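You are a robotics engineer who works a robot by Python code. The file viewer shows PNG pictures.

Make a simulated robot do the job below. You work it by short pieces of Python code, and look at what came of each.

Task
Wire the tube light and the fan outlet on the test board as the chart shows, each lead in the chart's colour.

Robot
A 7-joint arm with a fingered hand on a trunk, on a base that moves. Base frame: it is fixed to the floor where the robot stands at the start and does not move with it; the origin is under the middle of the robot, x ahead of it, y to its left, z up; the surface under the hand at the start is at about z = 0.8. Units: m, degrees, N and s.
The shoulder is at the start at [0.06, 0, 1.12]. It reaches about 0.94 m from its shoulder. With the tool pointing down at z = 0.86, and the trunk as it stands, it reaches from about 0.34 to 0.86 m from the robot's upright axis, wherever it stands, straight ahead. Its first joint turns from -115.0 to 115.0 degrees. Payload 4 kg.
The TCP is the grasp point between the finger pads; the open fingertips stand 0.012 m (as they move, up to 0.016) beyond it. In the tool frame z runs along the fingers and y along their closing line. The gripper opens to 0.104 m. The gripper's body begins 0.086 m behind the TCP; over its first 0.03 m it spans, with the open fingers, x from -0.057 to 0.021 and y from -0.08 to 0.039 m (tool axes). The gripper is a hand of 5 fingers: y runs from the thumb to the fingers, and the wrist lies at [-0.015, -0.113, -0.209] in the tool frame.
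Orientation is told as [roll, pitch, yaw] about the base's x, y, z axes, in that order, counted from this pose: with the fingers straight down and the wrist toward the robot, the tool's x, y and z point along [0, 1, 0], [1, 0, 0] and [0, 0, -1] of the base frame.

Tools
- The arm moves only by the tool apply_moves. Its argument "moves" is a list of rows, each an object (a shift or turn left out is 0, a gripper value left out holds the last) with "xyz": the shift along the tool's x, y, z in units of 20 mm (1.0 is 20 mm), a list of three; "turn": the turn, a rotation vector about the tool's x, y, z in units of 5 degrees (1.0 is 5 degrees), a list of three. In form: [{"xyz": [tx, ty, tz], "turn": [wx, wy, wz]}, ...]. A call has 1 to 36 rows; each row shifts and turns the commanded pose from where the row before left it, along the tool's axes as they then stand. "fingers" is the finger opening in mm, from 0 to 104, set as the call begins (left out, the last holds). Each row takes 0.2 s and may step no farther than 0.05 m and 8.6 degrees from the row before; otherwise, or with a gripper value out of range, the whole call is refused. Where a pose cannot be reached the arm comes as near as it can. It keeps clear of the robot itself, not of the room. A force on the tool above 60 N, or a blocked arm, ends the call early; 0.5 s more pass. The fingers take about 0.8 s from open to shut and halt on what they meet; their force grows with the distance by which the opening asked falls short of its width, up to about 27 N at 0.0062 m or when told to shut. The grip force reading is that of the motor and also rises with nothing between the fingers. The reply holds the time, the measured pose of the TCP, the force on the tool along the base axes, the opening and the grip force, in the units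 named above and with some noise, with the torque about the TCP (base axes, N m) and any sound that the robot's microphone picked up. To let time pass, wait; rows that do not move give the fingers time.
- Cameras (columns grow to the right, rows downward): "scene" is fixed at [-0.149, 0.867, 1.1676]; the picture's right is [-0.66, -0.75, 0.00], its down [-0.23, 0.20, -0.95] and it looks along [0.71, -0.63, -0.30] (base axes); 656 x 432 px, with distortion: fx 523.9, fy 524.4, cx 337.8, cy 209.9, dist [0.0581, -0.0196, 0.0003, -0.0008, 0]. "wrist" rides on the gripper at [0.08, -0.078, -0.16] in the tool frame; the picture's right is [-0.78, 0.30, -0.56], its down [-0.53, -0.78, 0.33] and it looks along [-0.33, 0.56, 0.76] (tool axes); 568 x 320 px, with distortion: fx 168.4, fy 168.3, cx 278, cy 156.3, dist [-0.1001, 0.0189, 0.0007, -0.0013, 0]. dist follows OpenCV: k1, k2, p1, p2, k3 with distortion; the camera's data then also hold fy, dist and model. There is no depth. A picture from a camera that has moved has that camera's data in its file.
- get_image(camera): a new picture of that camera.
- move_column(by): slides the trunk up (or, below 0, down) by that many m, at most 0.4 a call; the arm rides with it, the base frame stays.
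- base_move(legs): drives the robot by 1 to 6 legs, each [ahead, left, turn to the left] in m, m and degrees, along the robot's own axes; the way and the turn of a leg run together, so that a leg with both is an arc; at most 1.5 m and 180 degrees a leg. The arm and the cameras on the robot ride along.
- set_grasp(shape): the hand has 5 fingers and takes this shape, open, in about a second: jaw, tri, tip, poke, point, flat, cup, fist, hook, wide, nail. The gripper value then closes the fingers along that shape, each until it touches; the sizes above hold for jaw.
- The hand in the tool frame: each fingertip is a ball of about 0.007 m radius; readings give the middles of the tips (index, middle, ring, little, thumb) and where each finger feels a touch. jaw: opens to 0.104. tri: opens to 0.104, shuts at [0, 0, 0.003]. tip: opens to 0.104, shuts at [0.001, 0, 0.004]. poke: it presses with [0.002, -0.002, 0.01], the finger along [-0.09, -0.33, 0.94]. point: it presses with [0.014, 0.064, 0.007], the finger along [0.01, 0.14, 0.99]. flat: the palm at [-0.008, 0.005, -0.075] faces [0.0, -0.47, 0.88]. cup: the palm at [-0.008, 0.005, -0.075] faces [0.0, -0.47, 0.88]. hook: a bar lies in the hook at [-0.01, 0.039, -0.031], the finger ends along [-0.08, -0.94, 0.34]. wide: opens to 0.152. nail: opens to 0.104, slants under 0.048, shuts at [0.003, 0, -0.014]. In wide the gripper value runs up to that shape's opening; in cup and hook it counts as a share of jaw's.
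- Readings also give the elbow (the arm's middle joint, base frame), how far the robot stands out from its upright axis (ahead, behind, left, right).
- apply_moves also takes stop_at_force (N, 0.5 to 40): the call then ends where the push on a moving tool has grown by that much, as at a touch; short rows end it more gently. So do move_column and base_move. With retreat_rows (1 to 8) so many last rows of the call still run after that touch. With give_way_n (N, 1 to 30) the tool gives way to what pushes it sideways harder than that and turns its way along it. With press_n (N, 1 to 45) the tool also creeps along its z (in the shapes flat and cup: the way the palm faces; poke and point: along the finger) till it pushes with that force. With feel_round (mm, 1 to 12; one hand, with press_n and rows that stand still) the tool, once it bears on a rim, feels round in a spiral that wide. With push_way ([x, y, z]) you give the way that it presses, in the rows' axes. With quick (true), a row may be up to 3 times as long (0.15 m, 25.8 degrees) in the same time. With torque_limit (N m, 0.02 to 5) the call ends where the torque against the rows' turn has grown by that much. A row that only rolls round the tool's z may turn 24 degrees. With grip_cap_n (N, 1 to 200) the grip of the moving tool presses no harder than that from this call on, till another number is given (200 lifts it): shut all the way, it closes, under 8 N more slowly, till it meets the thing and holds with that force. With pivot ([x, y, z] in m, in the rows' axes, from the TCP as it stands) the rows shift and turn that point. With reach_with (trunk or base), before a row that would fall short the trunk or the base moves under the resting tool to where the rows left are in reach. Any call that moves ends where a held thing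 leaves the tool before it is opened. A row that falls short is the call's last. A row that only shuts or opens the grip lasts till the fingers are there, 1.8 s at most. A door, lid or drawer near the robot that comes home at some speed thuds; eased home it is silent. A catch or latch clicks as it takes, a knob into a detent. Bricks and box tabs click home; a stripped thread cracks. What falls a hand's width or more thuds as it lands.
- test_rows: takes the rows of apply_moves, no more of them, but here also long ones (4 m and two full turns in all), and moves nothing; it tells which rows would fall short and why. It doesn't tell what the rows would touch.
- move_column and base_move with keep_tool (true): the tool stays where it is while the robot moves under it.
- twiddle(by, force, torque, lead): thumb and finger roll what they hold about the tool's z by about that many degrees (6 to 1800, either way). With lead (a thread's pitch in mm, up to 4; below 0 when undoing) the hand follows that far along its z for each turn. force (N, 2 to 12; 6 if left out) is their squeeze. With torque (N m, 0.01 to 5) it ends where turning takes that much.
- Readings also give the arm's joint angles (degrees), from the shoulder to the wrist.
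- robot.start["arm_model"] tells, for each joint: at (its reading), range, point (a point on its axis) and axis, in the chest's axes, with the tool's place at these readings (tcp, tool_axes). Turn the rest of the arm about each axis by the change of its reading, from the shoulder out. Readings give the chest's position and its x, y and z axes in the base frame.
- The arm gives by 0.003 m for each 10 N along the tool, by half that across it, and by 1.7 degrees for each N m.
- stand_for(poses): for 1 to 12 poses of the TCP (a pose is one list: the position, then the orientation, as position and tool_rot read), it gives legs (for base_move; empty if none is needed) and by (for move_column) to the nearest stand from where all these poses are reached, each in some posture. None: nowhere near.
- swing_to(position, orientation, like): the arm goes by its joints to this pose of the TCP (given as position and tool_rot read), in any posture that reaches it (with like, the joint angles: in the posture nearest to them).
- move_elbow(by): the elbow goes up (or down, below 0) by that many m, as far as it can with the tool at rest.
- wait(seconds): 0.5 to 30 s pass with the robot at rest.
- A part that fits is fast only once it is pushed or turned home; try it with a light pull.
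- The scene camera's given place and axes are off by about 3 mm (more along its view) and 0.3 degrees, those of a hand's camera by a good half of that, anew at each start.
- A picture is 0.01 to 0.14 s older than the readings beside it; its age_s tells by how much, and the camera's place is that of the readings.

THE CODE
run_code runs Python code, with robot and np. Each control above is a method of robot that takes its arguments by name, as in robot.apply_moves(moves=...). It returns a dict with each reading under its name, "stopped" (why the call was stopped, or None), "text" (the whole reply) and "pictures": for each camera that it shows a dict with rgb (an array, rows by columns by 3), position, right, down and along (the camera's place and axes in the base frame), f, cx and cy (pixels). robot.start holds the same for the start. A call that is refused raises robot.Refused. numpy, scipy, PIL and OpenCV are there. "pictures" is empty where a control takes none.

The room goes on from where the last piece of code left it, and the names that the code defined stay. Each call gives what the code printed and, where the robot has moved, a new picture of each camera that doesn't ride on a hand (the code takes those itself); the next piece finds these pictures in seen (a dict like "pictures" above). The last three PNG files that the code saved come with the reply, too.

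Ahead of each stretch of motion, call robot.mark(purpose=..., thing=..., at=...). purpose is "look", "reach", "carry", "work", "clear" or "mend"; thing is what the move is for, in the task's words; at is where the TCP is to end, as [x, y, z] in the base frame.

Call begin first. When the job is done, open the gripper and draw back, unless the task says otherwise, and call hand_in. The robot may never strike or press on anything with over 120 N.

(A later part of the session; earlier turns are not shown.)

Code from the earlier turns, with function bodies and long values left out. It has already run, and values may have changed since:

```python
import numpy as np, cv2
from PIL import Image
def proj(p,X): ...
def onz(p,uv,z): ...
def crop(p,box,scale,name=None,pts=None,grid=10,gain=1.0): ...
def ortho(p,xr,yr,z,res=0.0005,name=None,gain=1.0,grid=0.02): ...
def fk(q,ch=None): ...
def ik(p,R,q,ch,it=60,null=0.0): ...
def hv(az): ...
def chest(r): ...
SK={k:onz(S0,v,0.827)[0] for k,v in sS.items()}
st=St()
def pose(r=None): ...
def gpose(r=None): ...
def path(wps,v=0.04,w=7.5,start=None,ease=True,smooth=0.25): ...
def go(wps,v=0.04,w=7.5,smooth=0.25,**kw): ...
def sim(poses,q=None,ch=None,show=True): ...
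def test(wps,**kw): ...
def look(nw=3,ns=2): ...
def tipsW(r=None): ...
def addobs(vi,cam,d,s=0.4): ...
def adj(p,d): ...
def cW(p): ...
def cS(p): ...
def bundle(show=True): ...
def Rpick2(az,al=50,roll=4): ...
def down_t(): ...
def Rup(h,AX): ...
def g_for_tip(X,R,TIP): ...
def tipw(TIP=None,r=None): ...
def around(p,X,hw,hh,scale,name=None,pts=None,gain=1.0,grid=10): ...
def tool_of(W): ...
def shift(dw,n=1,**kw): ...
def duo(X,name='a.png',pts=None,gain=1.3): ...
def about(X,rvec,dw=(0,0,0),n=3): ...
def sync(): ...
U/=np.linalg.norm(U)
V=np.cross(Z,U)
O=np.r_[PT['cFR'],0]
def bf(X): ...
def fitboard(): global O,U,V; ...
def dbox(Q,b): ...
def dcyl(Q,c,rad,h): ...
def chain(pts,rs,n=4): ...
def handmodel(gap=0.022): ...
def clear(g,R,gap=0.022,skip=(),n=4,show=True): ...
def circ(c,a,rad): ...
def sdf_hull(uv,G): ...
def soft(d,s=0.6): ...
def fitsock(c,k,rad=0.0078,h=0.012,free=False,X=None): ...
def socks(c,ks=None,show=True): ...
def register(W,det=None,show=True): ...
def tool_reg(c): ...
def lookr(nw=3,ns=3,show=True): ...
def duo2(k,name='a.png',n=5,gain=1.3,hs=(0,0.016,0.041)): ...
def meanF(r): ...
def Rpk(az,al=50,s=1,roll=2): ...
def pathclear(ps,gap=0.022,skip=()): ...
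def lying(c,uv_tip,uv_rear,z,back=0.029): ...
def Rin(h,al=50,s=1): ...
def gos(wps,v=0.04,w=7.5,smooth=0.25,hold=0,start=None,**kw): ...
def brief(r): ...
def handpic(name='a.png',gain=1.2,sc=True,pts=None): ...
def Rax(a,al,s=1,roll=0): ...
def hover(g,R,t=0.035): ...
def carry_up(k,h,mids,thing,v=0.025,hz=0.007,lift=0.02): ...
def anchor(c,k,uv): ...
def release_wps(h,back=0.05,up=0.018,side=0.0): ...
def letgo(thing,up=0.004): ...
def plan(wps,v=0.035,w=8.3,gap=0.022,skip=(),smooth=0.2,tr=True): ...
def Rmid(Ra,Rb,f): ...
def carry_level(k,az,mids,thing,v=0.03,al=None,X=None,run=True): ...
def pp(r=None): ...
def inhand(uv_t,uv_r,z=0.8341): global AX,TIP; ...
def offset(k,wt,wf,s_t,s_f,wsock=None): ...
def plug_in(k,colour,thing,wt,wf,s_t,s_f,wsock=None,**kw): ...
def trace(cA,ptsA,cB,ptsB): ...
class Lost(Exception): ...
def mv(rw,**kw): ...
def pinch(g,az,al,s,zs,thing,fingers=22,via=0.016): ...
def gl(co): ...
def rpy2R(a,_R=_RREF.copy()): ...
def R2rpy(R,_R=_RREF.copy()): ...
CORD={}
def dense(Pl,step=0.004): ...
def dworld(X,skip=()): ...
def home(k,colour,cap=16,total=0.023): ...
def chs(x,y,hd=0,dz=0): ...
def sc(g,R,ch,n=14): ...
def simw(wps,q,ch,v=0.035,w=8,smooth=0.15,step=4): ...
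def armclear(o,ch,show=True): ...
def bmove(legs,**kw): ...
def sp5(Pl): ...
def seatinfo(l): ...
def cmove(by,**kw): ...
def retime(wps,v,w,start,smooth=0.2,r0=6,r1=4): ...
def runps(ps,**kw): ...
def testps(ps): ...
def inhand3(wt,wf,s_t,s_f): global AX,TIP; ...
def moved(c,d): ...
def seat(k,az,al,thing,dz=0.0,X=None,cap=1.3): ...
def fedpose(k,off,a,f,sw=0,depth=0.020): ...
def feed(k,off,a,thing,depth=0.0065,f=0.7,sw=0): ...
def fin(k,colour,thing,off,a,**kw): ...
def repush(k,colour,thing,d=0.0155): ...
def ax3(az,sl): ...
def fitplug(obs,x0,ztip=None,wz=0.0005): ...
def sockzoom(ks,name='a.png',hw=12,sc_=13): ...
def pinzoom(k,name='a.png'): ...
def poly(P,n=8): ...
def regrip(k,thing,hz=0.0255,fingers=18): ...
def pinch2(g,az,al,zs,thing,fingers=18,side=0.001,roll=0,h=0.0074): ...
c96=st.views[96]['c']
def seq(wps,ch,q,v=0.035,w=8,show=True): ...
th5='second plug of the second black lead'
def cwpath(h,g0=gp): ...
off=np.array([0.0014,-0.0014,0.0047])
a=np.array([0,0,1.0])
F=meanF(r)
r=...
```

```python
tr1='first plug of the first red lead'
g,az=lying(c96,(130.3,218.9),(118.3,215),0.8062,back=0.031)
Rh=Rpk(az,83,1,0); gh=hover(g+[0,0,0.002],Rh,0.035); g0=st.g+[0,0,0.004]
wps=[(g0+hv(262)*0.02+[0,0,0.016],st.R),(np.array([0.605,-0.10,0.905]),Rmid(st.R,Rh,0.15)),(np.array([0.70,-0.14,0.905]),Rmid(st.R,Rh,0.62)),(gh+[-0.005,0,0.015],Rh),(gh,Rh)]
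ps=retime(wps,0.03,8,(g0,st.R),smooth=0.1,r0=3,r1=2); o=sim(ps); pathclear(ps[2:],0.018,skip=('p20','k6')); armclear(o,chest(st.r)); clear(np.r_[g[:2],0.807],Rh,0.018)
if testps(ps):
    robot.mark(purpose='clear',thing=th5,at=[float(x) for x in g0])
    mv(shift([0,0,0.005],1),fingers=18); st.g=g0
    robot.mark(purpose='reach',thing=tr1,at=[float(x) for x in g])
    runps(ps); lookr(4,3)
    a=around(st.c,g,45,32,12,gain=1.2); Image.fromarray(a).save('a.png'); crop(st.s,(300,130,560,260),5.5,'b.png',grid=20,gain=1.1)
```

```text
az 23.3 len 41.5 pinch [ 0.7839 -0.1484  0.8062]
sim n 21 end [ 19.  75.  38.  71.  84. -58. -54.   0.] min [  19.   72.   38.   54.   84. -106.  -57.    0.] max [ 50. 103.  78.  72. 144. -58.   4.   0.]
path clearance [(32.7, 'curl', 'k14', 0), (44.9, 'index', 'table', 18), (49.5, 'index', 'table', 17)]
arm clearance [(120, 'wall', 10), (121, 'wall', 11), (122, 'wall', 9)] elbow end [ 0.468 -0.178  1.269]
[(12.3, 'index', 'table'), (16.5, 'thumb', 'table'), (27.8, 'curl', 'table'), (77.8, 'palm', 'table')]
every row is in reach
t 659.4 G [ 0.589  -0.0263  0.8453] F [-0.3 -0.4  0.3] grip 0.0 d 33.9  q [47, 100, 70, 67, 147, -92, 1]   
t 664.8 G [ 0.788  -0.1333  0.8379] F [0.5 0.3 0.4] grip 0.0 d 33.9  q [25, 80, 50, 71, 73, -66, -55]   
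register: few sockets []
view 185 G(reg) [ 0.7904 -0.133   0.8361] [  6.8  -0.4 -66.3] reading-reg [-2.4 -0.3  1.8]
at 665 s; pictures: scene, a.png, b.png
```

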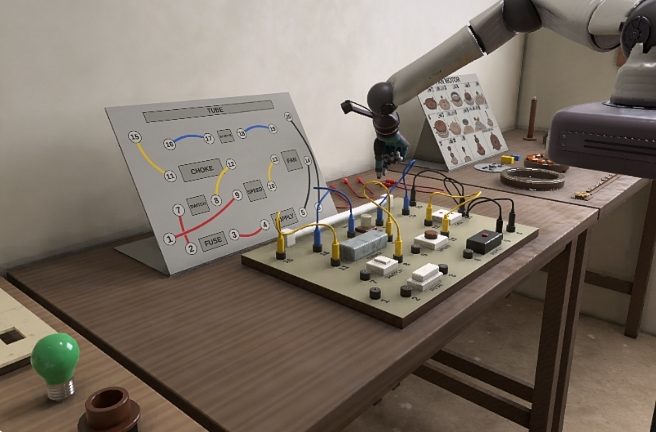

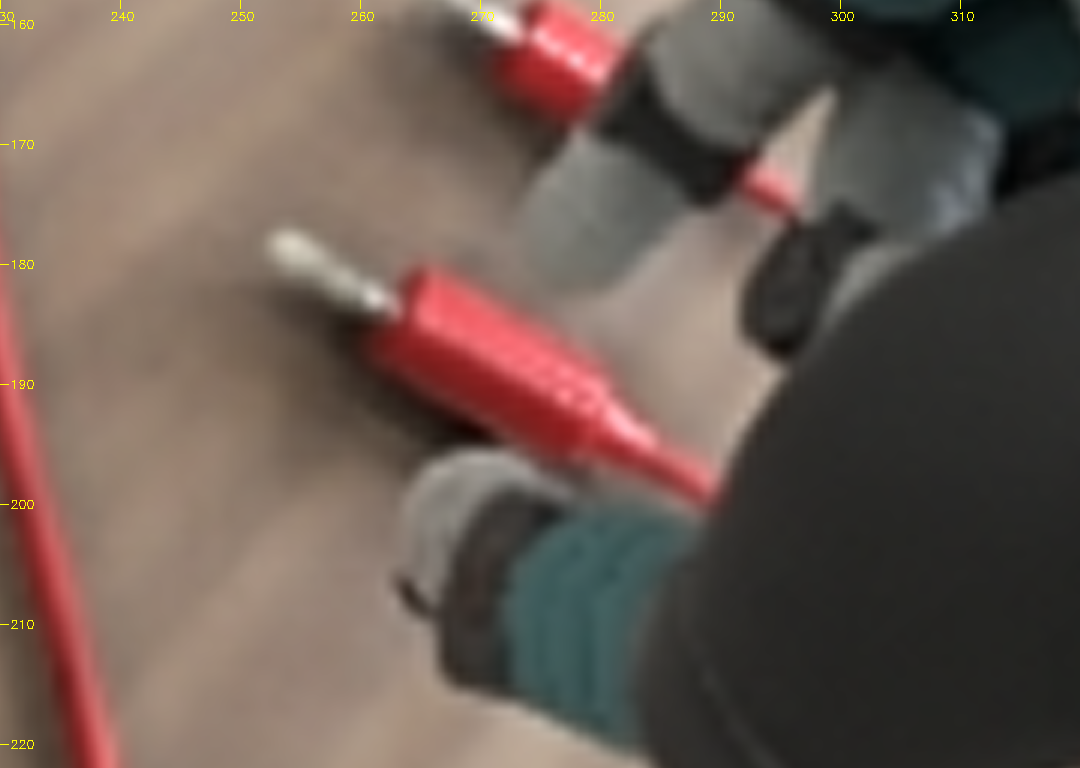

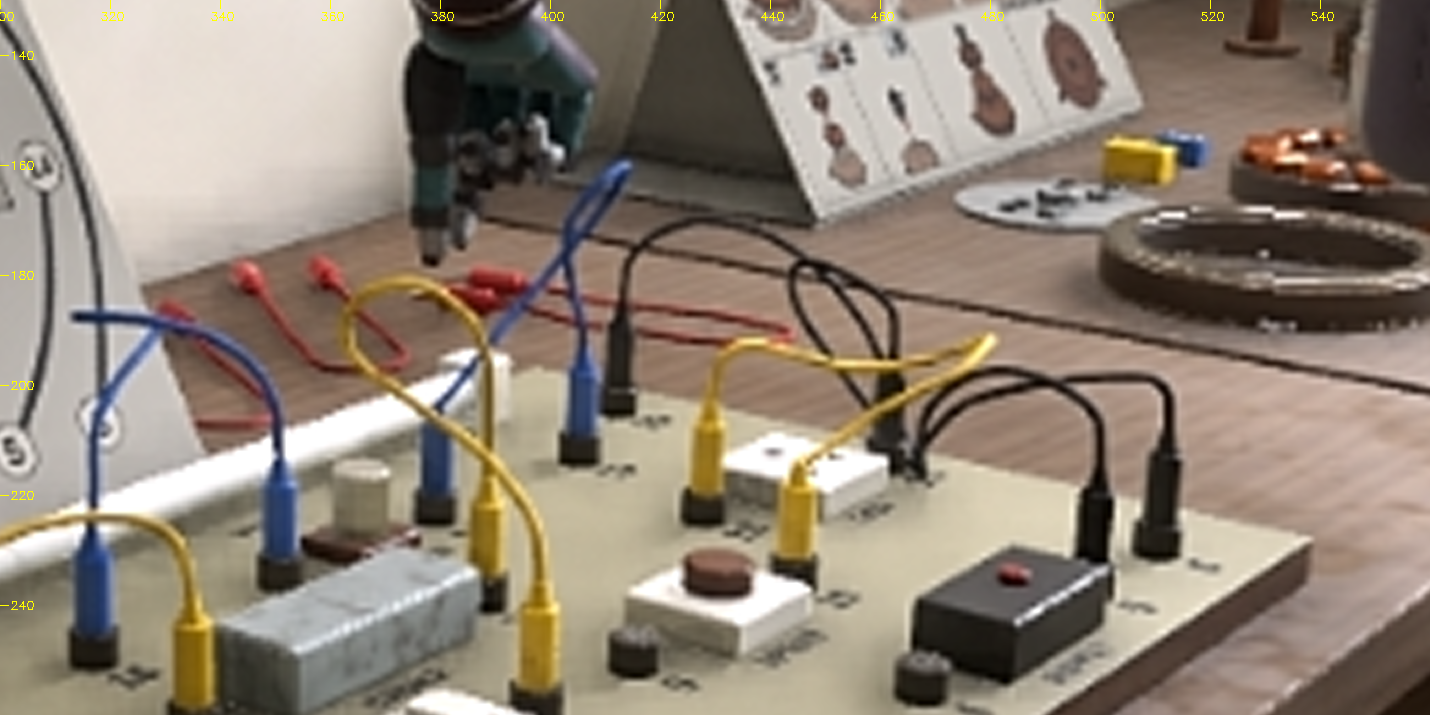

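```python
g,az=lying(st.c,(252.7,178),(279.3,193),0.8062,back=0.032)
r=pinch2(g,az,83,0.7998,tr1,fingers=18,side=0.0005)
robot.mark(purpose='carry',thing=tr1+' to socket 7',at=[float(SK[7][0]),float(SK[7][1]),0.866])
gos([(st.g+[0,0,0.016],st.R)],v=0.005); seatinfo(st.r); print(pp())
lookr(4,2); handpic(gain=1.2,sc=False)
```

```text
az 21.8 len 42.0 pinch [ 0.7853 -0.1475  0.8062]
t 666.0 G [ 0.7845 -0.1463  0.8083] F [ 0.7  0.2 -0.5] grip 0.0 d 33.9  q [26, 83, 48, 70, 72, -64, -53]   
t 667.6 G [ 0.7845 -0.1463  0.8083] F [-0.1 -0.1  0.4] grip 4.9 d 22.2 touch IT q [26, 83, 48, 70, 72, -64, -53]   
667.6 touch dz [np.float64(-1.1), np.float64(-0.8)] d 22.2 gap 0.0093 F 0.37 grip 4.9 Gz 0.8083
pp [ 0.0004 -0.0001  0.0036]
t 669.3 G [ 0.7829 -0.1478  0.8242] F [-0.7 -0.2 -0.6] grip 5.2 d 22.2 touch IT q [26, 81, 49, 72, 73, -65, -53]   
669.3 touch dz [np.float64(-1.8), np.float64(-2.7)] d 22.2 gap 0.0094 F -0.6 grip 5.2 Gz 0.8242
[ 0.0005 -0.0001  0.0027]
register: few sockets []
view 186 G(reg) [ 0.7858 -0.1477  0.8249] [  7.3  -0.2 -68. ] reading-reg [-2.9 -0.  -0.7]
at 669 s; pictures: scene, a.png
```

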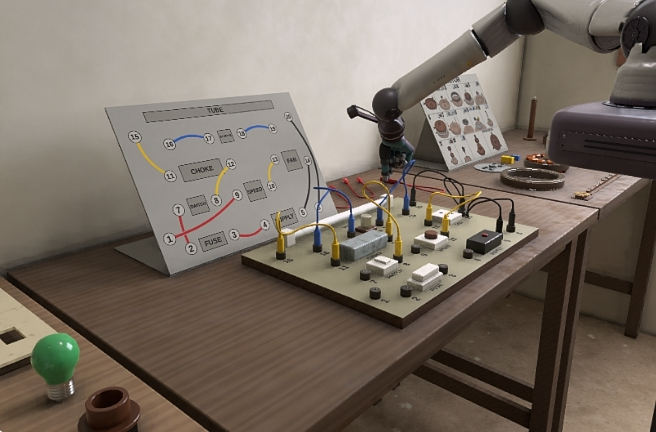

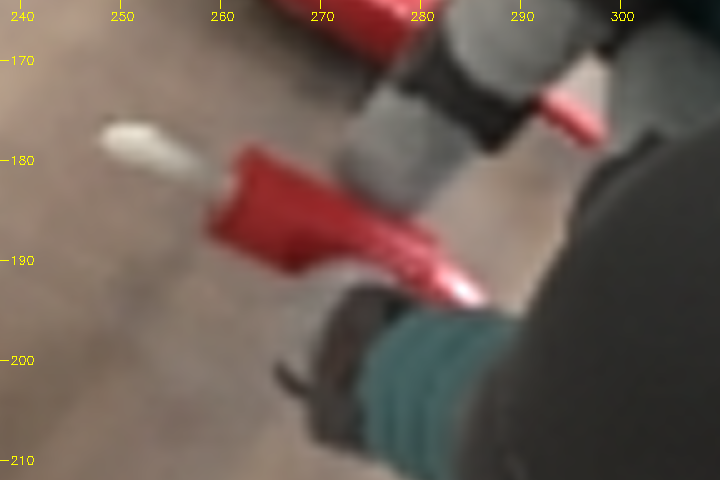

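```python
r=cmove(0.22); seatinfo(r)
wps=[(np.array([0.755,-0.165,1.15]),Rpk(40,80,1,0)),(np.array([0.67,-0.16,1.31]),Rpk(75,72,1,0)),(np.array([0.60,-0.12,1.345]),Rpk(105,72,1,0))]
ps=retime(wps,0.028,6,(st.g,st.R),smooth=0.15,r0=3,r1=5); o=sim(ps); pathclear(ps,0.012); armclear(o,chest(st.r)); print(np.round(o[::4]).astype(int)); testps(ps)
```

```text
t 672.8 G [ 0.7815 -0.1473  1.0437] F [-0.2 -0.4 -0.6] grip 5.6 d 22.2 touch IT q [26, 81, 49, 71, 73, -65, -54]   
[0.0926, -0.0666, 1.4006] None
672.8 touch dz [np.float64(-2.0), np.float64(-1.6)] d 22.2 gap 0.0094 F -0.6 grip 5.6 Gz 1.0437
sim n 20 end [  76.   88.  114.  107.  102.  -72. -156.    0.] min [  27.   52.   49.   72.   72.  -72. -156.    0.] max [ 80.  88. 114. 107. 109. -33. -54.   0.]
path clearance [(92.1, 'cam', 'wall', 0), (100.5, 'cam', 'wall', 1), (114.6, 'cam', 'wall', 2)]
arm clearance [(177, 'wall', 0), (185, 'wall', 1), (199, 'wall', 2)] elbow end [ 0.24  -0.405  1.41 ]
[[  27   81   49   72   73  -64  -54    0]
 [  38   68   53   88   72  -55  -63    0]
 [  56   55   63  102   82  -39  -86    0]
 [  76   57   84  106  108  -38 -131    0]
 [  79   79  106  107  106  -61 -153    0]]
every row is in reach
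at 673 s; pictures: scene
```

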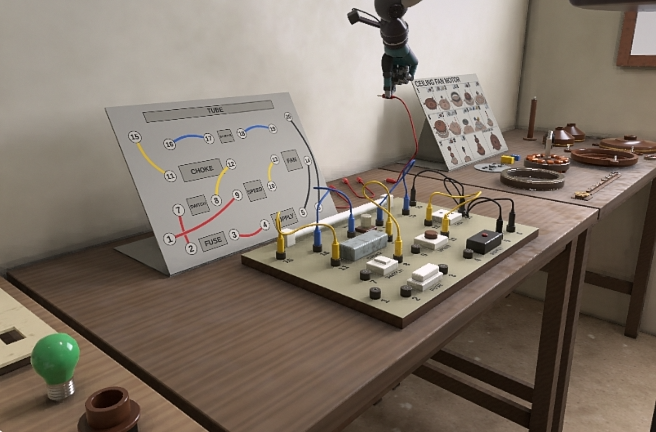

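```python
wps=[(np.array([0.70,-0.17,1.06]),Rpk(35,78,1,0)),(np.array([0.635,-0.175,1.085]),Rpk(75,72,1,0)),(np.array([0.60,-0.18,1.15]),Rpk(120,72,1,0)),(np.array([0.57,-0.175,1.28]),Rpk(150,75,1,0)),(np.array([0.55,-0.13,1.345]),Rpk(165,78,1,0))]
ps=retime(wps,0.026,6.5,(st.g,st.R),smooth=0.15,r0=3,r1=5); o=sim(ps); pathclear(ps,0.012); armclear(o,chest(st.r)); print(np.round(o[::3]).astype(int)); testps(ps)
```

```text
sim n 29 end [ 62.  37.  55.  91.   8.  74. -85.   0.] min [ 27.  37.  41.  73.   8. -64. -85.   0.] max [ 62.  81.  55. 110.  73.  74. -44.   0.]
path clearance [(95.3, 'cam', 'wall', 0), (113.3, 'cam', 'wall', 1), (143.4, 'cam', 'wall', 2)]
arm clearance [(180, 'wall', 0), (198, 'wall', 1), (228, 'wall', 2)] elbow end [ 0.252 -0.254  1.679]
[[ 27  81  49  73  73 -64 -53   0]
 [ 37  74  47  93  62 -56 -46   0]
 [ 48  69  45 105  46 -41 -47   0]
 [ 58  66  45 110  32 -23 -54   0]
 [ 62  62  43 108  26  -2 -62   0]
 [ 62  58  41 102  19  19 -68   0]
 [ 62  54  42  97  13  38 -73   0]
 [ 62  47  46  93   9  57 -78   0]
 [ 62  41  52  91   8  69 -83   0]
 [ 62  38  55  91   8  74 -85   0]]
every row is in reach
at 673 s; pictures: scene
```

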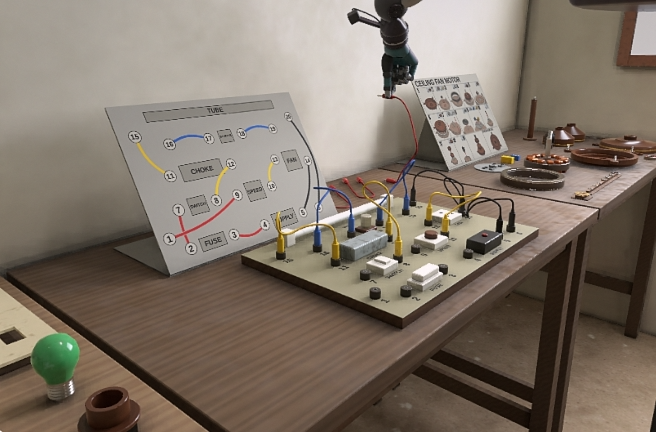

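```python
print(st.r['elbow'])
ch=chest(st.r); q=np.array(st.r['joint angles'],float); p_,R_=pose()
for dq in (0,15,30,45,60):
    q1=q.copy()
    for _ in range(dq//3):
        q1[2]-=4; q1,e=ik(p_,R_,q1,ch,it=10,null=0.0)
    el=fk(q1,ch)[2][3]; o=sim(ps,q1,ch,show=False); print(np.round(q1).astype(int),np.round(el,3),'end',np.round(o[-1]).astype(int),'min|q6|',np.round(np.abs(o[:,5]).min()))
```

```text
[0.4603, -0.2171, 1.4536]
[ 26  81  49  71  73 -65 -54] [ 0.463 -0.218  1.453] end [ 62  37  55  91   8  74 -85   0] min|q6| 2.0
[ 23  78  41  71  80 -60 -52] [ 0.468 -0.197  1.474] end [ 66  42  63  91   2  73 -80   0] min|q6| 2.0
[ 18  75  33  71  86 -55 -52] [ 0.473 -0.173  1.493] end [ 69  46  70  91  -5  73 -74   0] min|q6| 2.0
[ 14  72  25  71  93 -50 -51] [ 0.476 -0.146  1.507] end [ 71  51  76  91 -11  74 -69   0] min|q6| 2.0
[  9  71  17  71 100 -45 -52] [ 0.478 -0.12   1.516] end [ 72  56  81  91 -17  75 -65   0] min|q6| 2.0
at 673 s; pictures: none, as the robot has not moved
```

```python
wps=[(np.array([0.69,-0.17,1.05]),Rpk(20,62,1,0)),(np.array([0.60,-0.175,1.06]),Rpk(35,52,1,0)),(np.array([0.575,-0.18,1.075]),Rpk(80,50,1,0)),(np.array([0.57,-0.185,1.15]),Rpk(125,55,1,0)),(np.array([0.56,-0.18,1.28]),Rpk(150,68,1,0)),(np.array([0.55,-0.13,1.345]),Rpk(165,75,1,0))]
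ps=retime(wps,0.026,6.5,(st.g,st.R),smooth=0.15,r0=3,r1=5)
for dq in (0,30,60):
    q1=q.copy()
    for _ in range(dq//3):
        q1[2]-=4; q1,e=ik(p_,R_,q1,ch,it=10,null=0.0)
    o=sim(ps,q1,ch,show=False); print(dq,'end',np.round(o[-1]).astype(int),'min|q6|',np.round(np.abs(o[:,5]).min()))
    if dq==0: print(np.round(o[::3]).astype(int))
print(len(ps)); testps(ps)
```

```text
0 end [ 71  68  93  89 -30  82 -53   0] min|q6| 4.0
[[ 27  81  49  73  72 -64 -52   0]
 [ 37  76  45  96  53 -59 -23   0]
 [ 51  75  42 116  21 -57  -2   0]
 [ 66  74  38 122  -8 -43   2   0]
 [ 77  76  43 116 -33 -19   4   0]
 [ 90  90  60 107 -50  15  -3   0]
 [ 88  93  71  98 -45  40 -19   0]
 [ 81  92  77  89 -41  60 -31   0]
 [ 77  84  83  88 -38  71 -39   0]
 [ 74  76  90  88 -35  80 -47   0]
 [ 72  70  93  89 -32  82 -51   0]]
30 end [   6   30  -25   89 -136  -90   69    0] min|q6| 11.0
60 end [   5   31  -27   89 -135  -91   68    0] min|q6| 33.0
33
every row is in reach
at 673 s; pictures: scene
```

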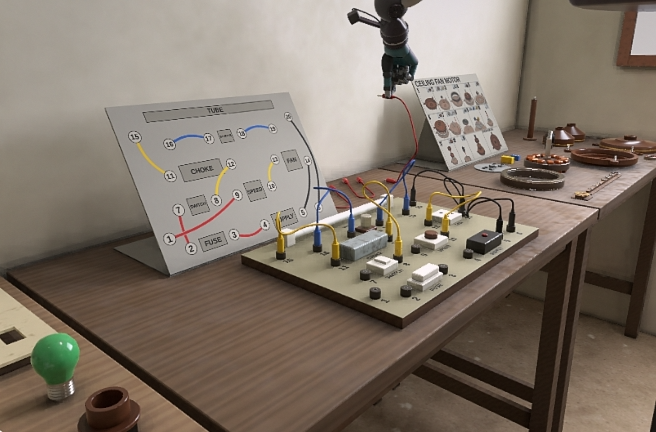

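```python
r=robot.move_elbow(by=0.062); st.r=r; st.log.append({k:v for k,v in r.items() if k!='pictures'}); brief(r); print(r['elbow']); st.g,st.R=gpose()
ps=retime(wps,0.026,6.5,(st.g,st.R),smooth=0.15,r0=3,r1=5); o=sim(ps); print(np.abs(o[:,5]).min())
if o[-1,5]<0 and testps(ps):
    runps(ps); seatinfo(st.r); lookr(2,2); crop(st.c,(0,0,568,320),2,'a.png',grid=50)
```

```text
t 674.3 G [ 0.7831 -0.1475  1.0455] F [ 0.2  0.2 -0.7] grip 5.2 d 21.8 touch IT q [11, 71, 20, 72, 98, -47, -52]   
[0.4725, -0.1313, 1.5129]
sim n 33 end [   5.   30.  -26.   89. -136.  -91.   69.    0.] min [   5.   30.  -26.   74. -136.  -91.  -49.    0.] max [ 57.  70.  19. 123.  96. -34.  87.   0.]
34.30877754774049
every row is in reach
t 681.9 G [ 0.5499 -0.1315  1.3428] F [1.  0.5 0.1] grip 3.8 d 13.4  q [35, 29, 15, 89, -151, -82, 81] heard: thud, thud stopped in row 33: the held thing left the tool; the commanded pose is now the measured one 
Traceback (most recent call last):
  File "code294", line 4, in <module>
    runps(ps); seatinfo(st.r); lookr(2,2); crop(st.c,(0,0,568,320),2,'a.png',grid=50)
    ~~~~~^^^^
  File "code148", line 11, in runps
    for i in range(0,len(rw),36): r=mv(rw[i:i+36],**kw)
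                                    ~~^^^^^^^^^^^^^^^^^
  File "code85", line 7, in mv
    st.g,st.R=gpose(); raise Lost(r['stopped'])
                       ^^^^^^^^^^^^^^^^^^^^^^^^
Lost: stopped in row 33: the held thing left the tool; the commanded pose is now the measured one
at 682 s; pictures: scene
```

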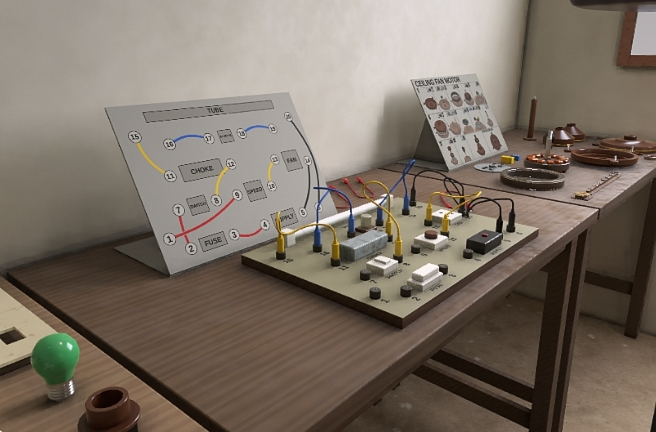

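```python
lookr(4,4); crop(st.c,(0,0,568,320),2.6,'a.png',grid=50,gain=1.1); crop(st.s,(320,130,656,300),4.5,'b.png',grid=20,gain=1.1); print(st.r['text'])
```

```text
reg n 4 rot [0.03 0.03 0.01] mm [ 0.1 -0.  -0.1] med res 0.16
view 187 G(reg) [ 0.551  -0.1313  1.3413] [15.1  0.1 74.6] reading-reg [-1.1 -0.2  1.5]
t: 681.9
position: [0.5511, -0.1326, 1.3462]
tool_rot: [15.1, 0.1, 74.7]
wrist_force: [1.0, 0.5, 0.1]
wrist_torque: [-0.03, 0.02, 0.0]
finger_gap: 0.0
grasp_force: 3.8
shape: tip
fingertips: [[0.0016, 0.0085, 0.0054], [-0.0088, -0.0044, -0.0471], [-0.025, -0.0073, -0.0548], [-0.0371, -0.0083, -0.0617], [-0.0001, -0.0049, 0.0041]]
joint angles: [34.6, 29.1, 14.6, 89.4, -151.3, -81.5, 80.7]
elbow: [0.2898, -0.1631, 1.7083]
joints allow a turn about the tool's z of: [70.0, -60.0]
trunk travel left (down, up): [-0.98, 0.01]
robot x, y, heading: [0.0882, -0.0683, 0.0]
stands out: [0.552, 0.276, 0.276, 0.276]
chest position: [0.0899, -0.0671, 1.4004]
chest axes: [[1.0, 0.0019, -0.0013], [-0.0019, 1.0, 0.0], [0.0013, 0.0, 1.0]]
heard: thud, thud
stopped in row 33: the held thing left the tool; the commanded pose is now the measured one
at 682 s; pictures: a.png, b.png
```

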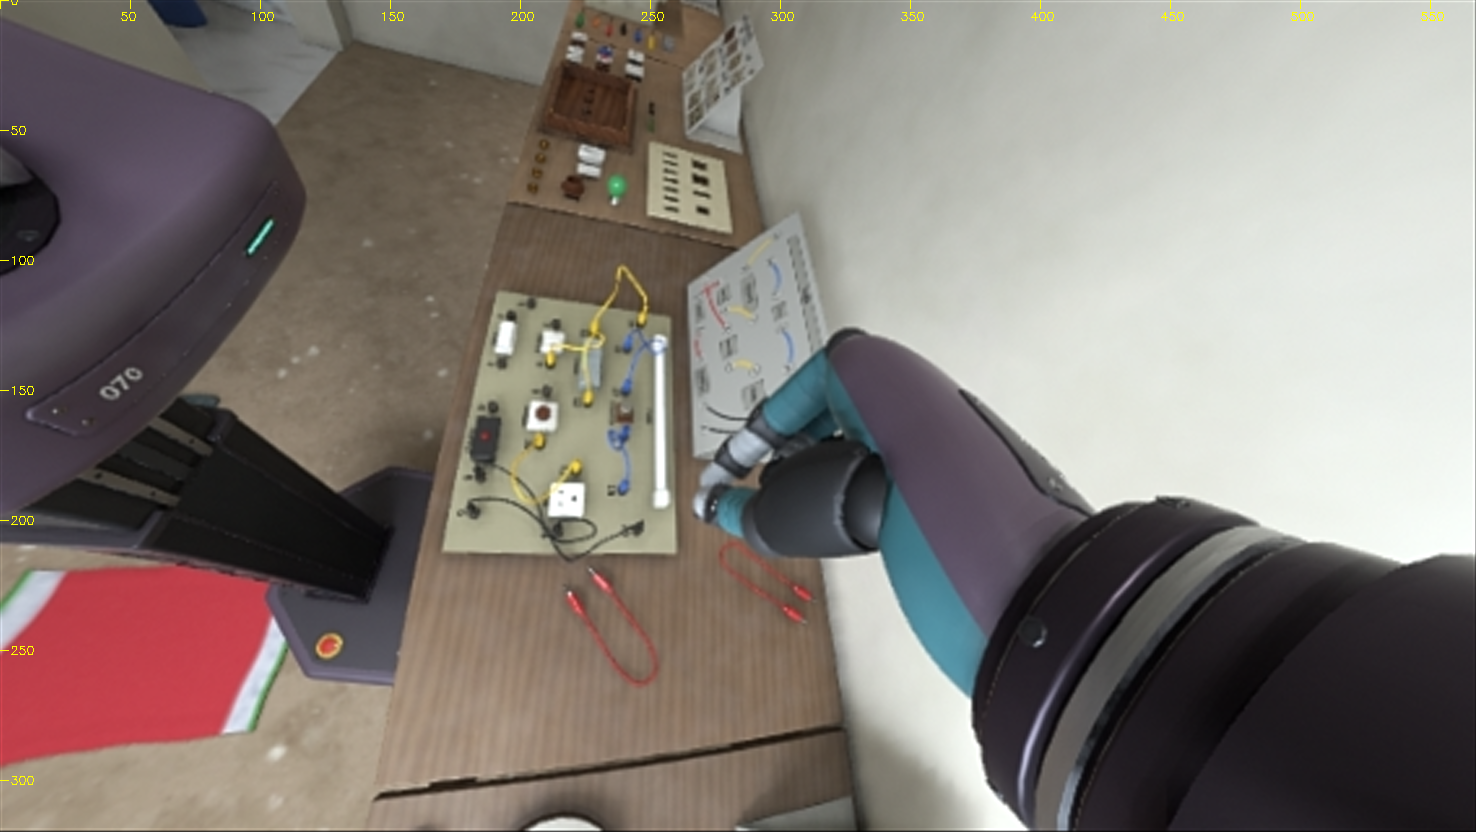

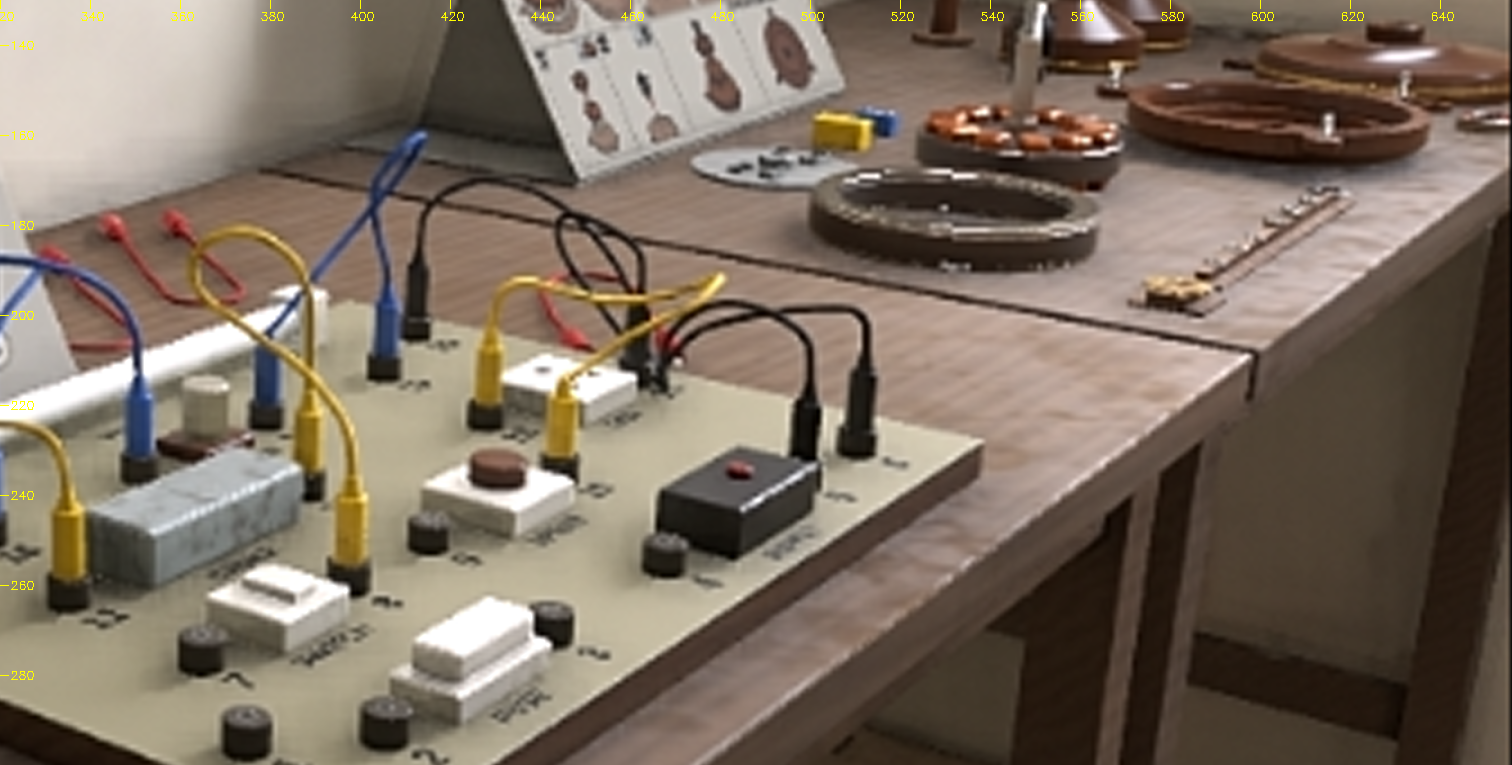

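```python
crop(st.c,(205,205,265,270),14,'a.png',grid=5,gain=1.3)
ortho(st.c,(0.40,0.95),(-0.34,0.16),0.803,res=0.0007,name='b.png',gain=1.2,grid=0.04)
CN=O+U*0.34+[0,0,0.816]; print(CN)
```

```text
[ 0.6589 -0.053   0.816 ]
at 682 s; pictures: a.png, b.png
```

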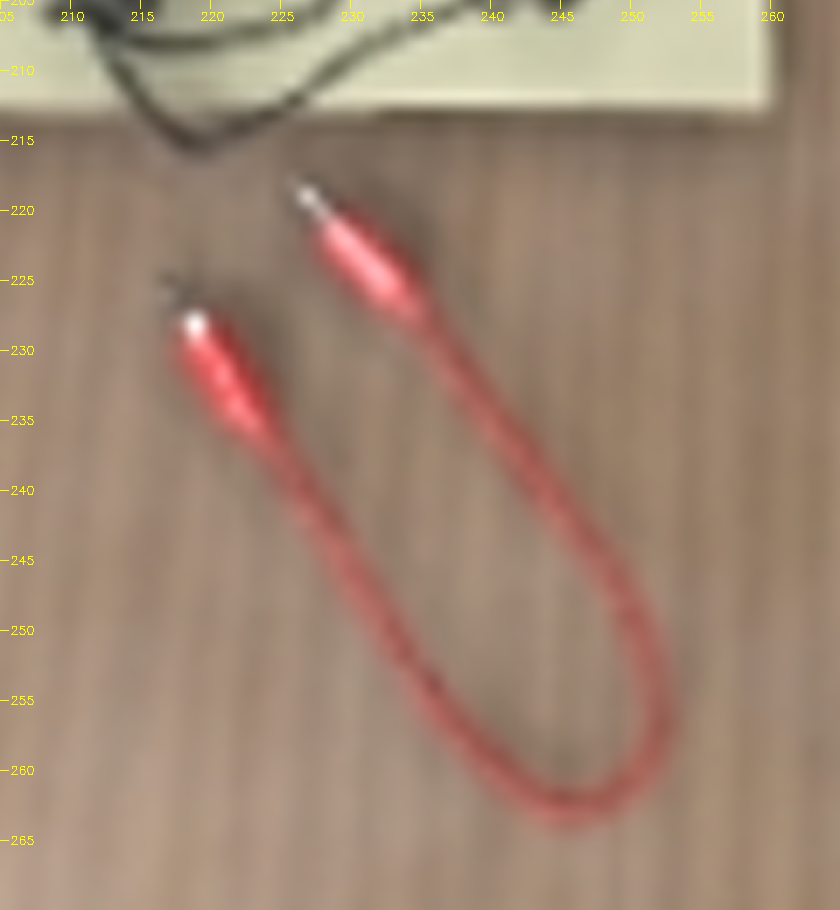

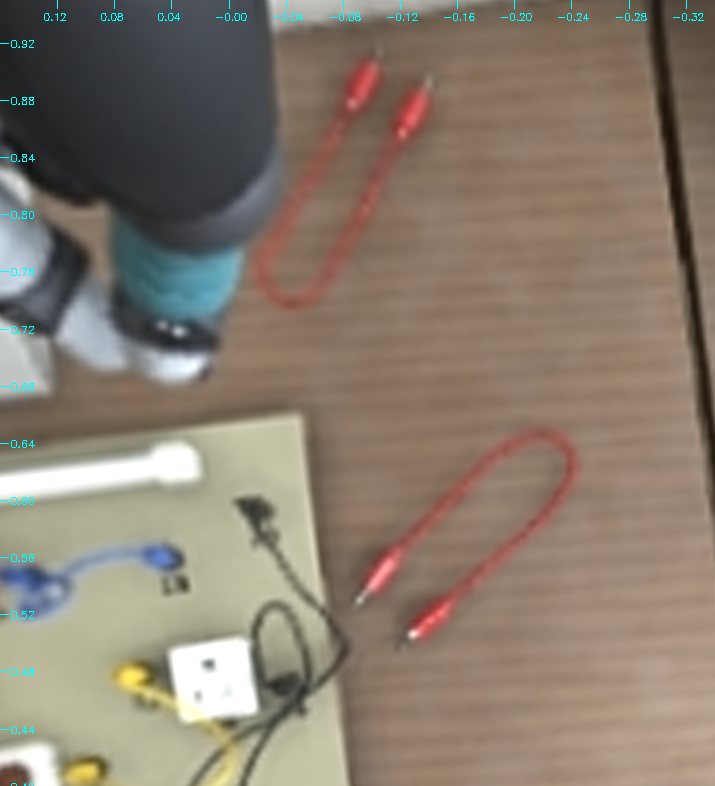

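```python
T=trace(st.c,[(181,193),(190,192),(200,197),(208,206),(214,212),(219,215),(226,212),(234,207),(242,204)],st.s,[(512,203),(509,199),(495,199),(478,203),(468,211),(462,200),(452,182),(440,173),(428,170),(418,174),(413,183)]); print(np.round(T,3))
g,az=lying(st.c,(216.7,224.7),(222.6,234.3),0.8062,back=0.031)
CORD['k6']=poly([(0.349,-0.037,0.863),(0.37,-0.045,0.882),(0.42,-0.055,0.87),(0.47,-0.075,0.845),(0.50,-0.085,0.865),(0.53,-0.07,0.895),(0.565,-0.045,0.90),(0.588,-0.028,0.88),(0.59,-0.027,0.863)])
Rh=Rpk(az,83,1,0); gh=hover(g+[0,0,0.002],Rh,0.035); clear(np.r_[g[:2],0.807],Rh,0.018); clear(gh,Rh,0.018)
s_=CN+hv(142.3)*0.003+[0,0,0.006]
for al_ in (83,52): clear(s_,Rpk(142.3,al_),0.008)
```

```text
[[ 0.353 -0.036  0.876  0.   ]
 [ 0.381 -0.027  0.876  0.   ]
 [ 0.417 -0.035  0.86   0.   ]
 [ 0.451 -0.059  0.837  0.   ]
 [ 0.477 -0.075  0.825  0.   ]
 [ 0.497 -0.086  0.837  0.   ]
 [ 0.519 -0.078  0.872  0.   ]
 [ 0.543 -0.061  0.894  0.   ]
 [ 0.569 -0.047  0.898  0.   ]]
az 131.4 len 42.5 pinch [ 0.5167 -0.1414  0.8062]
[(12.3, 'index', 'table'), (16.5, 'thumb', 'table'), (27.8, 'curl', 'table'), (36.6, 'index', 'k6')]
[(30.7, 'index', 'k6'), (44.0, 'index', 'k14'), (44.9, 'curl', 'k6'), (44.9, 'index', 'table')]
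[(14.1, 'index', 'board'), (20.3, 'thumb', 'board'), (26.6, 'index', 'table'), (29.6, 'curl', 'board')]
[(15.6, 'index', 'board'), (21.1, 'thumb', 'board'), (24.8, 'curl', 'table'), (24.8, 'index', 'table')]
at 682 s; pictures: none, as the robot has not moved
```

```python
CORD['k6']=poly([(0.349,-0.037,0.863)]+T[:,:3].tolist()+[(0.588,-0.028,0.88),(0.59,-0.027,0.863)])
robot.mark(purpose='mend',thing=tr1+', pick it up again',at=[float(x) for x in g])
cmove(-0.20)
ps=retime([(gh+[0,-0.01,0.06],Rmid(st.R,Rh,0.9)),(gh,Rh)],0.04,8,(st.g,st.R),smooth=0.1,r0=1,r1=3); o=sim(ps); pathclear(ps,0.018)
if testps(ps):
    runps(ps,fingers=18); lookr(4,2)
    a=around(st.c,g,45,32,12,gain=1.2); Image.fromarray(a).save('a.png')
```

```text
t 684.9 G [ 0.5484 -0.1304  1.1442] F [-0.5  0.3  0.4] grip 5.1 d 9.2  q [35, 29, 15, 90, -151, -82, 81]   
[0.0922, -0.0677, 1.2012] None
sim n 10 end [  43.   57.   13.  115. -102.  -28.   28.    0.] min [  28.   29.    0.   93. -148.  -79.   28.    0.] max [  43.   57.   13.  116. -102.  -28.   77.    0.]
path clearance [(29.9, 'index', 'k6', 9), (31.9, 'index', 'k6', 8), (40.7, 'index', 'k6', 7)]
every row is in reach
t 687.8 G [ 0.503  -0.1421  0.8375] F [-0.5 -0.2 -0.6] grip 0.0 d 33.4  q [55, 61, 26, 115, -117, -17, 37]   
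register: few sockets []
view 188 G(reg) [ 0.5027 -0.1418  0.8361] [ 6.9  0.2 41.4] reading-reg [ 0.2 -0.3  1.4]
at 688 s; pictures: scene, a.png
```

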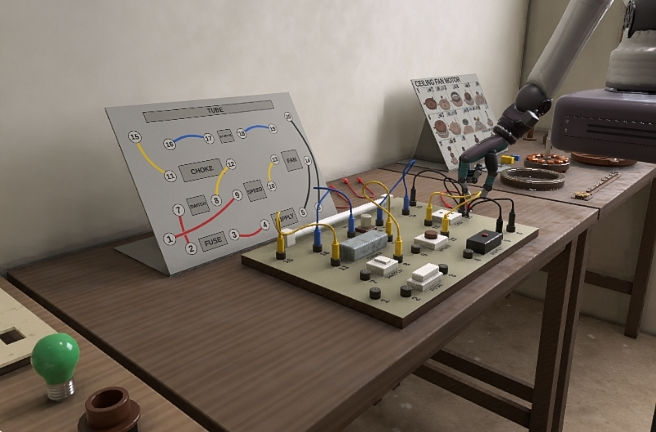

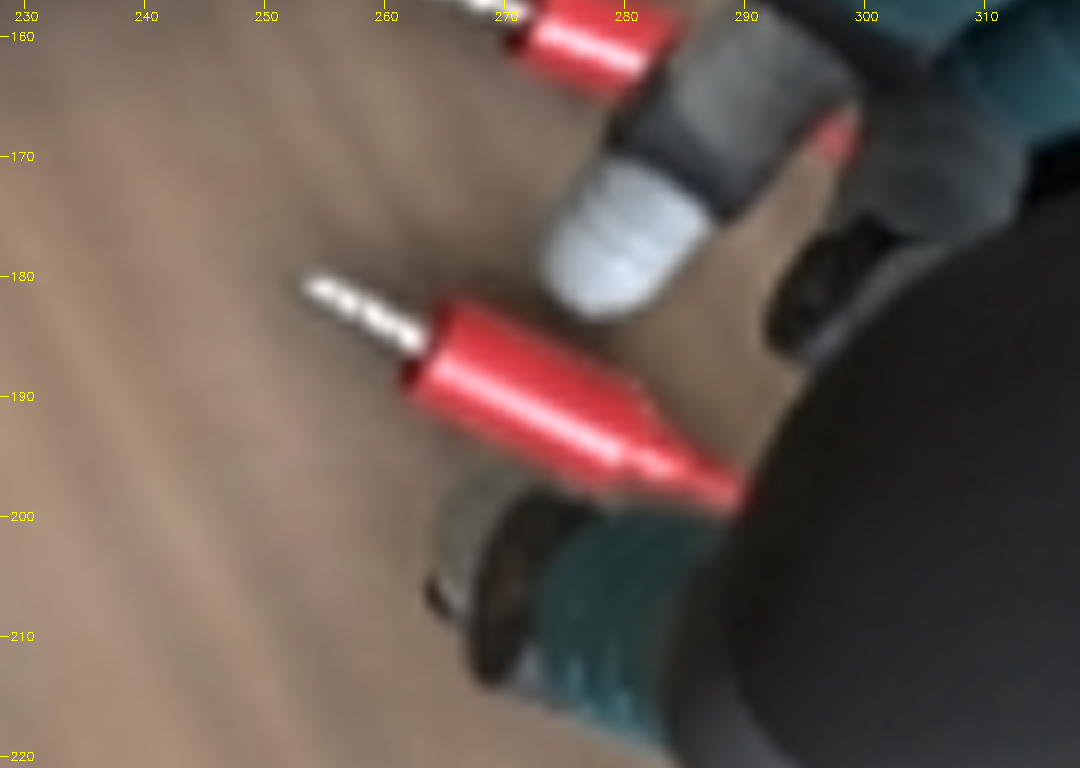

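```python
g,az=lying(st.c,(253.6,180.4),(280,193.6),0.8062,back=0.032)
r=pinch2(g,az,83,0.7998,tr1,fingers=18,side=0.0005,h=0.0064)
XC=CN+hv(142.3)*0.003; SK['c']=XC
def to_corner(thing,mids,al=83):
    Rs=Rpk(142.3,al)
    robot.mark(purpose='carry',thing=thing+' to the corner of the board, to seat it',at=[float(XC[0]),float(XC[1]),0.838])
    gos([(st.g+[0,0,0.013],st.R)],v=0.006)
    wps=[(st.g+[0,0,0.015],st.R)]+[(np.array(m),Rpk(a,al)) for m,a in mids]+[(XC+[0.004,-0.004,0.028],Rs),(XC+[0,0,0.018],Rs)]
    ps=path(wps,v=0.025,w=8,start=(st.g,st.R),smooth=0.1); sim(ps); pathclear(ps,0.012)
    runps(ps); lookr(4,2); seatinfo(st.r); print(pp())
    E=np.array([CN,CN-U*0.02,CN-U*0.04,CN+V*0.02,CN+V*0.04,CN-U*0.06])
    Image.fromarray(around(st.c,st.g,45,32,12,gain=1.2,pts=E)).save('a.png')
del SK['c']
to_corner(tr1,[((0.59,-0.13,0.85),136)])
```

```text
az 132.3 len 40.8 pinch [ 0.5184 -0.1443  0.8062]
t 689.0 G [ 0.5176 -0.1427  0.8084] F [-0.3  0.3  0.1] grip 0.1 d 33.4  q [53, 66, 24, 110, -119, -18, 37]   
t 690.3 G [ 0.5181 -0.1428  0.8084] F [0.  0.1 0.3] grip 5.0 d 21.9 touch IT q [53, 66, 24, 110, -119, -18, 37]   
690.3 touch dz [np.float64(-1.4), np.float64(0.4)] d 21.9 gap 0.0072 F 0.27 grip 5.0 Gz 0.8084
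pp [ 0.0001 -0.0011  0.0034]
t 691.7 G [ 0.5193 -0.1443  0.8205] F [0.  0.1 0.6] grip 5.6 d 21.9 touch IT q [52, 64, 24, 111, -118, -19, 39]   
sim n 9 end [  15.   64.    5.   87. -118.  -35.   63.    0.] min [  15.   59.    5.   87. -120.  -35.   40.    0.] max [  50.   64.   22.  111. -118.  -20.   64.    0.]
path clearance [(25.3, 'index', 'board', 8), (33.4, 'index', 'board', 7), (34.7, 'index', 'board', 6)]
t 694.0 G [ 0.657  -0.0526  0.8366] F [0.  0.1 0.2] grip 4.7 d 21.3 touch IT q [21, 64, 13, 88, -128, -31, 68]   
register: few sockets []
view 189 G(reg) [ 0.656  -0.0525  0.8357] [ 7.2  1.5 52. ] reading-reg [ 1.  -0.1  0.9]
694.0 touch dz [np.float64(-1.8), np.float64(-0.6)] d 21.3 gap 0.0058 F 0.2 grip 4.7 Gz 0.8366
[ 0.0011 -0.0009  0.0037]
at 698 s; pictures: scene, a.png
```

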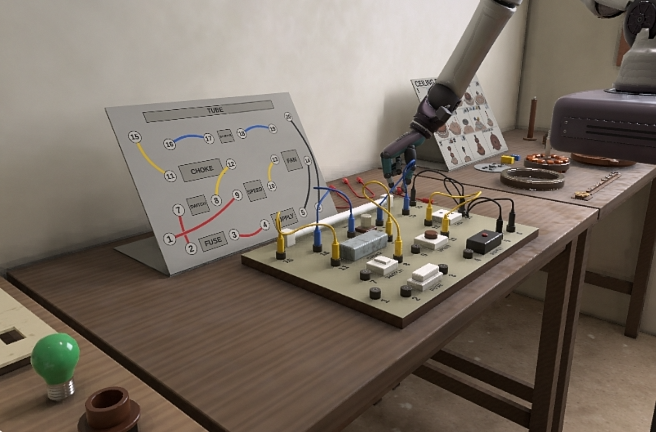

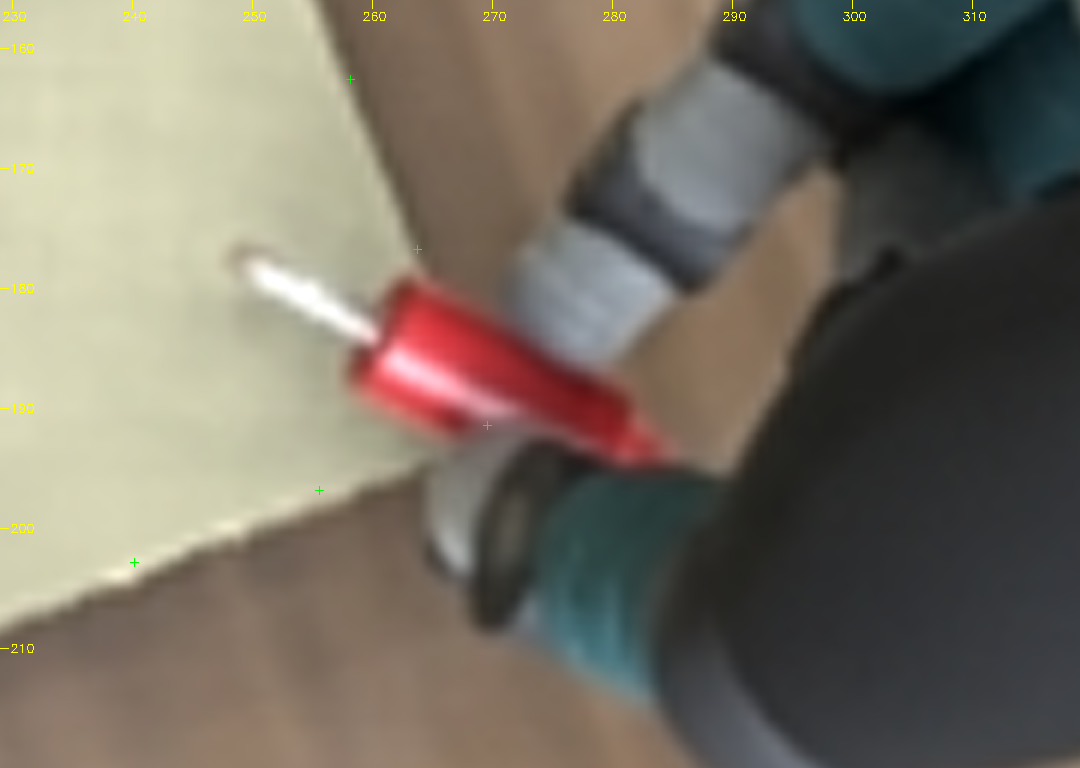

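```python
Cn=onz(st.c,[(269.4,192.8)],0.816)[0]; print(Cn,CN)
seat(None,142.3,52,tr1,dz=0.0,X=Cn+hv(142.3)*0.0035)
```

```text
[ 0.6581 -0.0546  0.816 ] [ 0.6589 -0.053   0.816 ]
t 699.8 G [ 0.6569 -0.0498  0.8255] F [-0.5 -0.5  5.7] grip 5.0 d 21.8 touch IT q [21, 66, 14, 87, -129, -29, 68]   
t 702.1 G [ 0.6581 -0.0502  0.8219] F [0.3 0.1 1.5] grip 1.4 d 23.2 touch IT q [18, 82, 4, 58, -135, -68, 97]   
register: few sockets [3]
reg n 1 rot [ 0.03 -0.05  0.04] mm [-0.1 -0.2 -0.2] med res 0.03
view 190 G(reg) [ 0.6567 -0.0484  0.8206] [37.8  2.4 52.5] reading-reg [ 1.4 -1.8  1.2]
pinch above the plug axis, mm: -1.4 pp [ 0.0004 -0.0018  0.0033]
702.1 touch dz [np.float64(0.1), np.float64(-0.1)] d 23.2 gap 0.0056 F 1.51 grip 1.4 Gz 0.8219
at 702 s; pictures: scene, a.png
```

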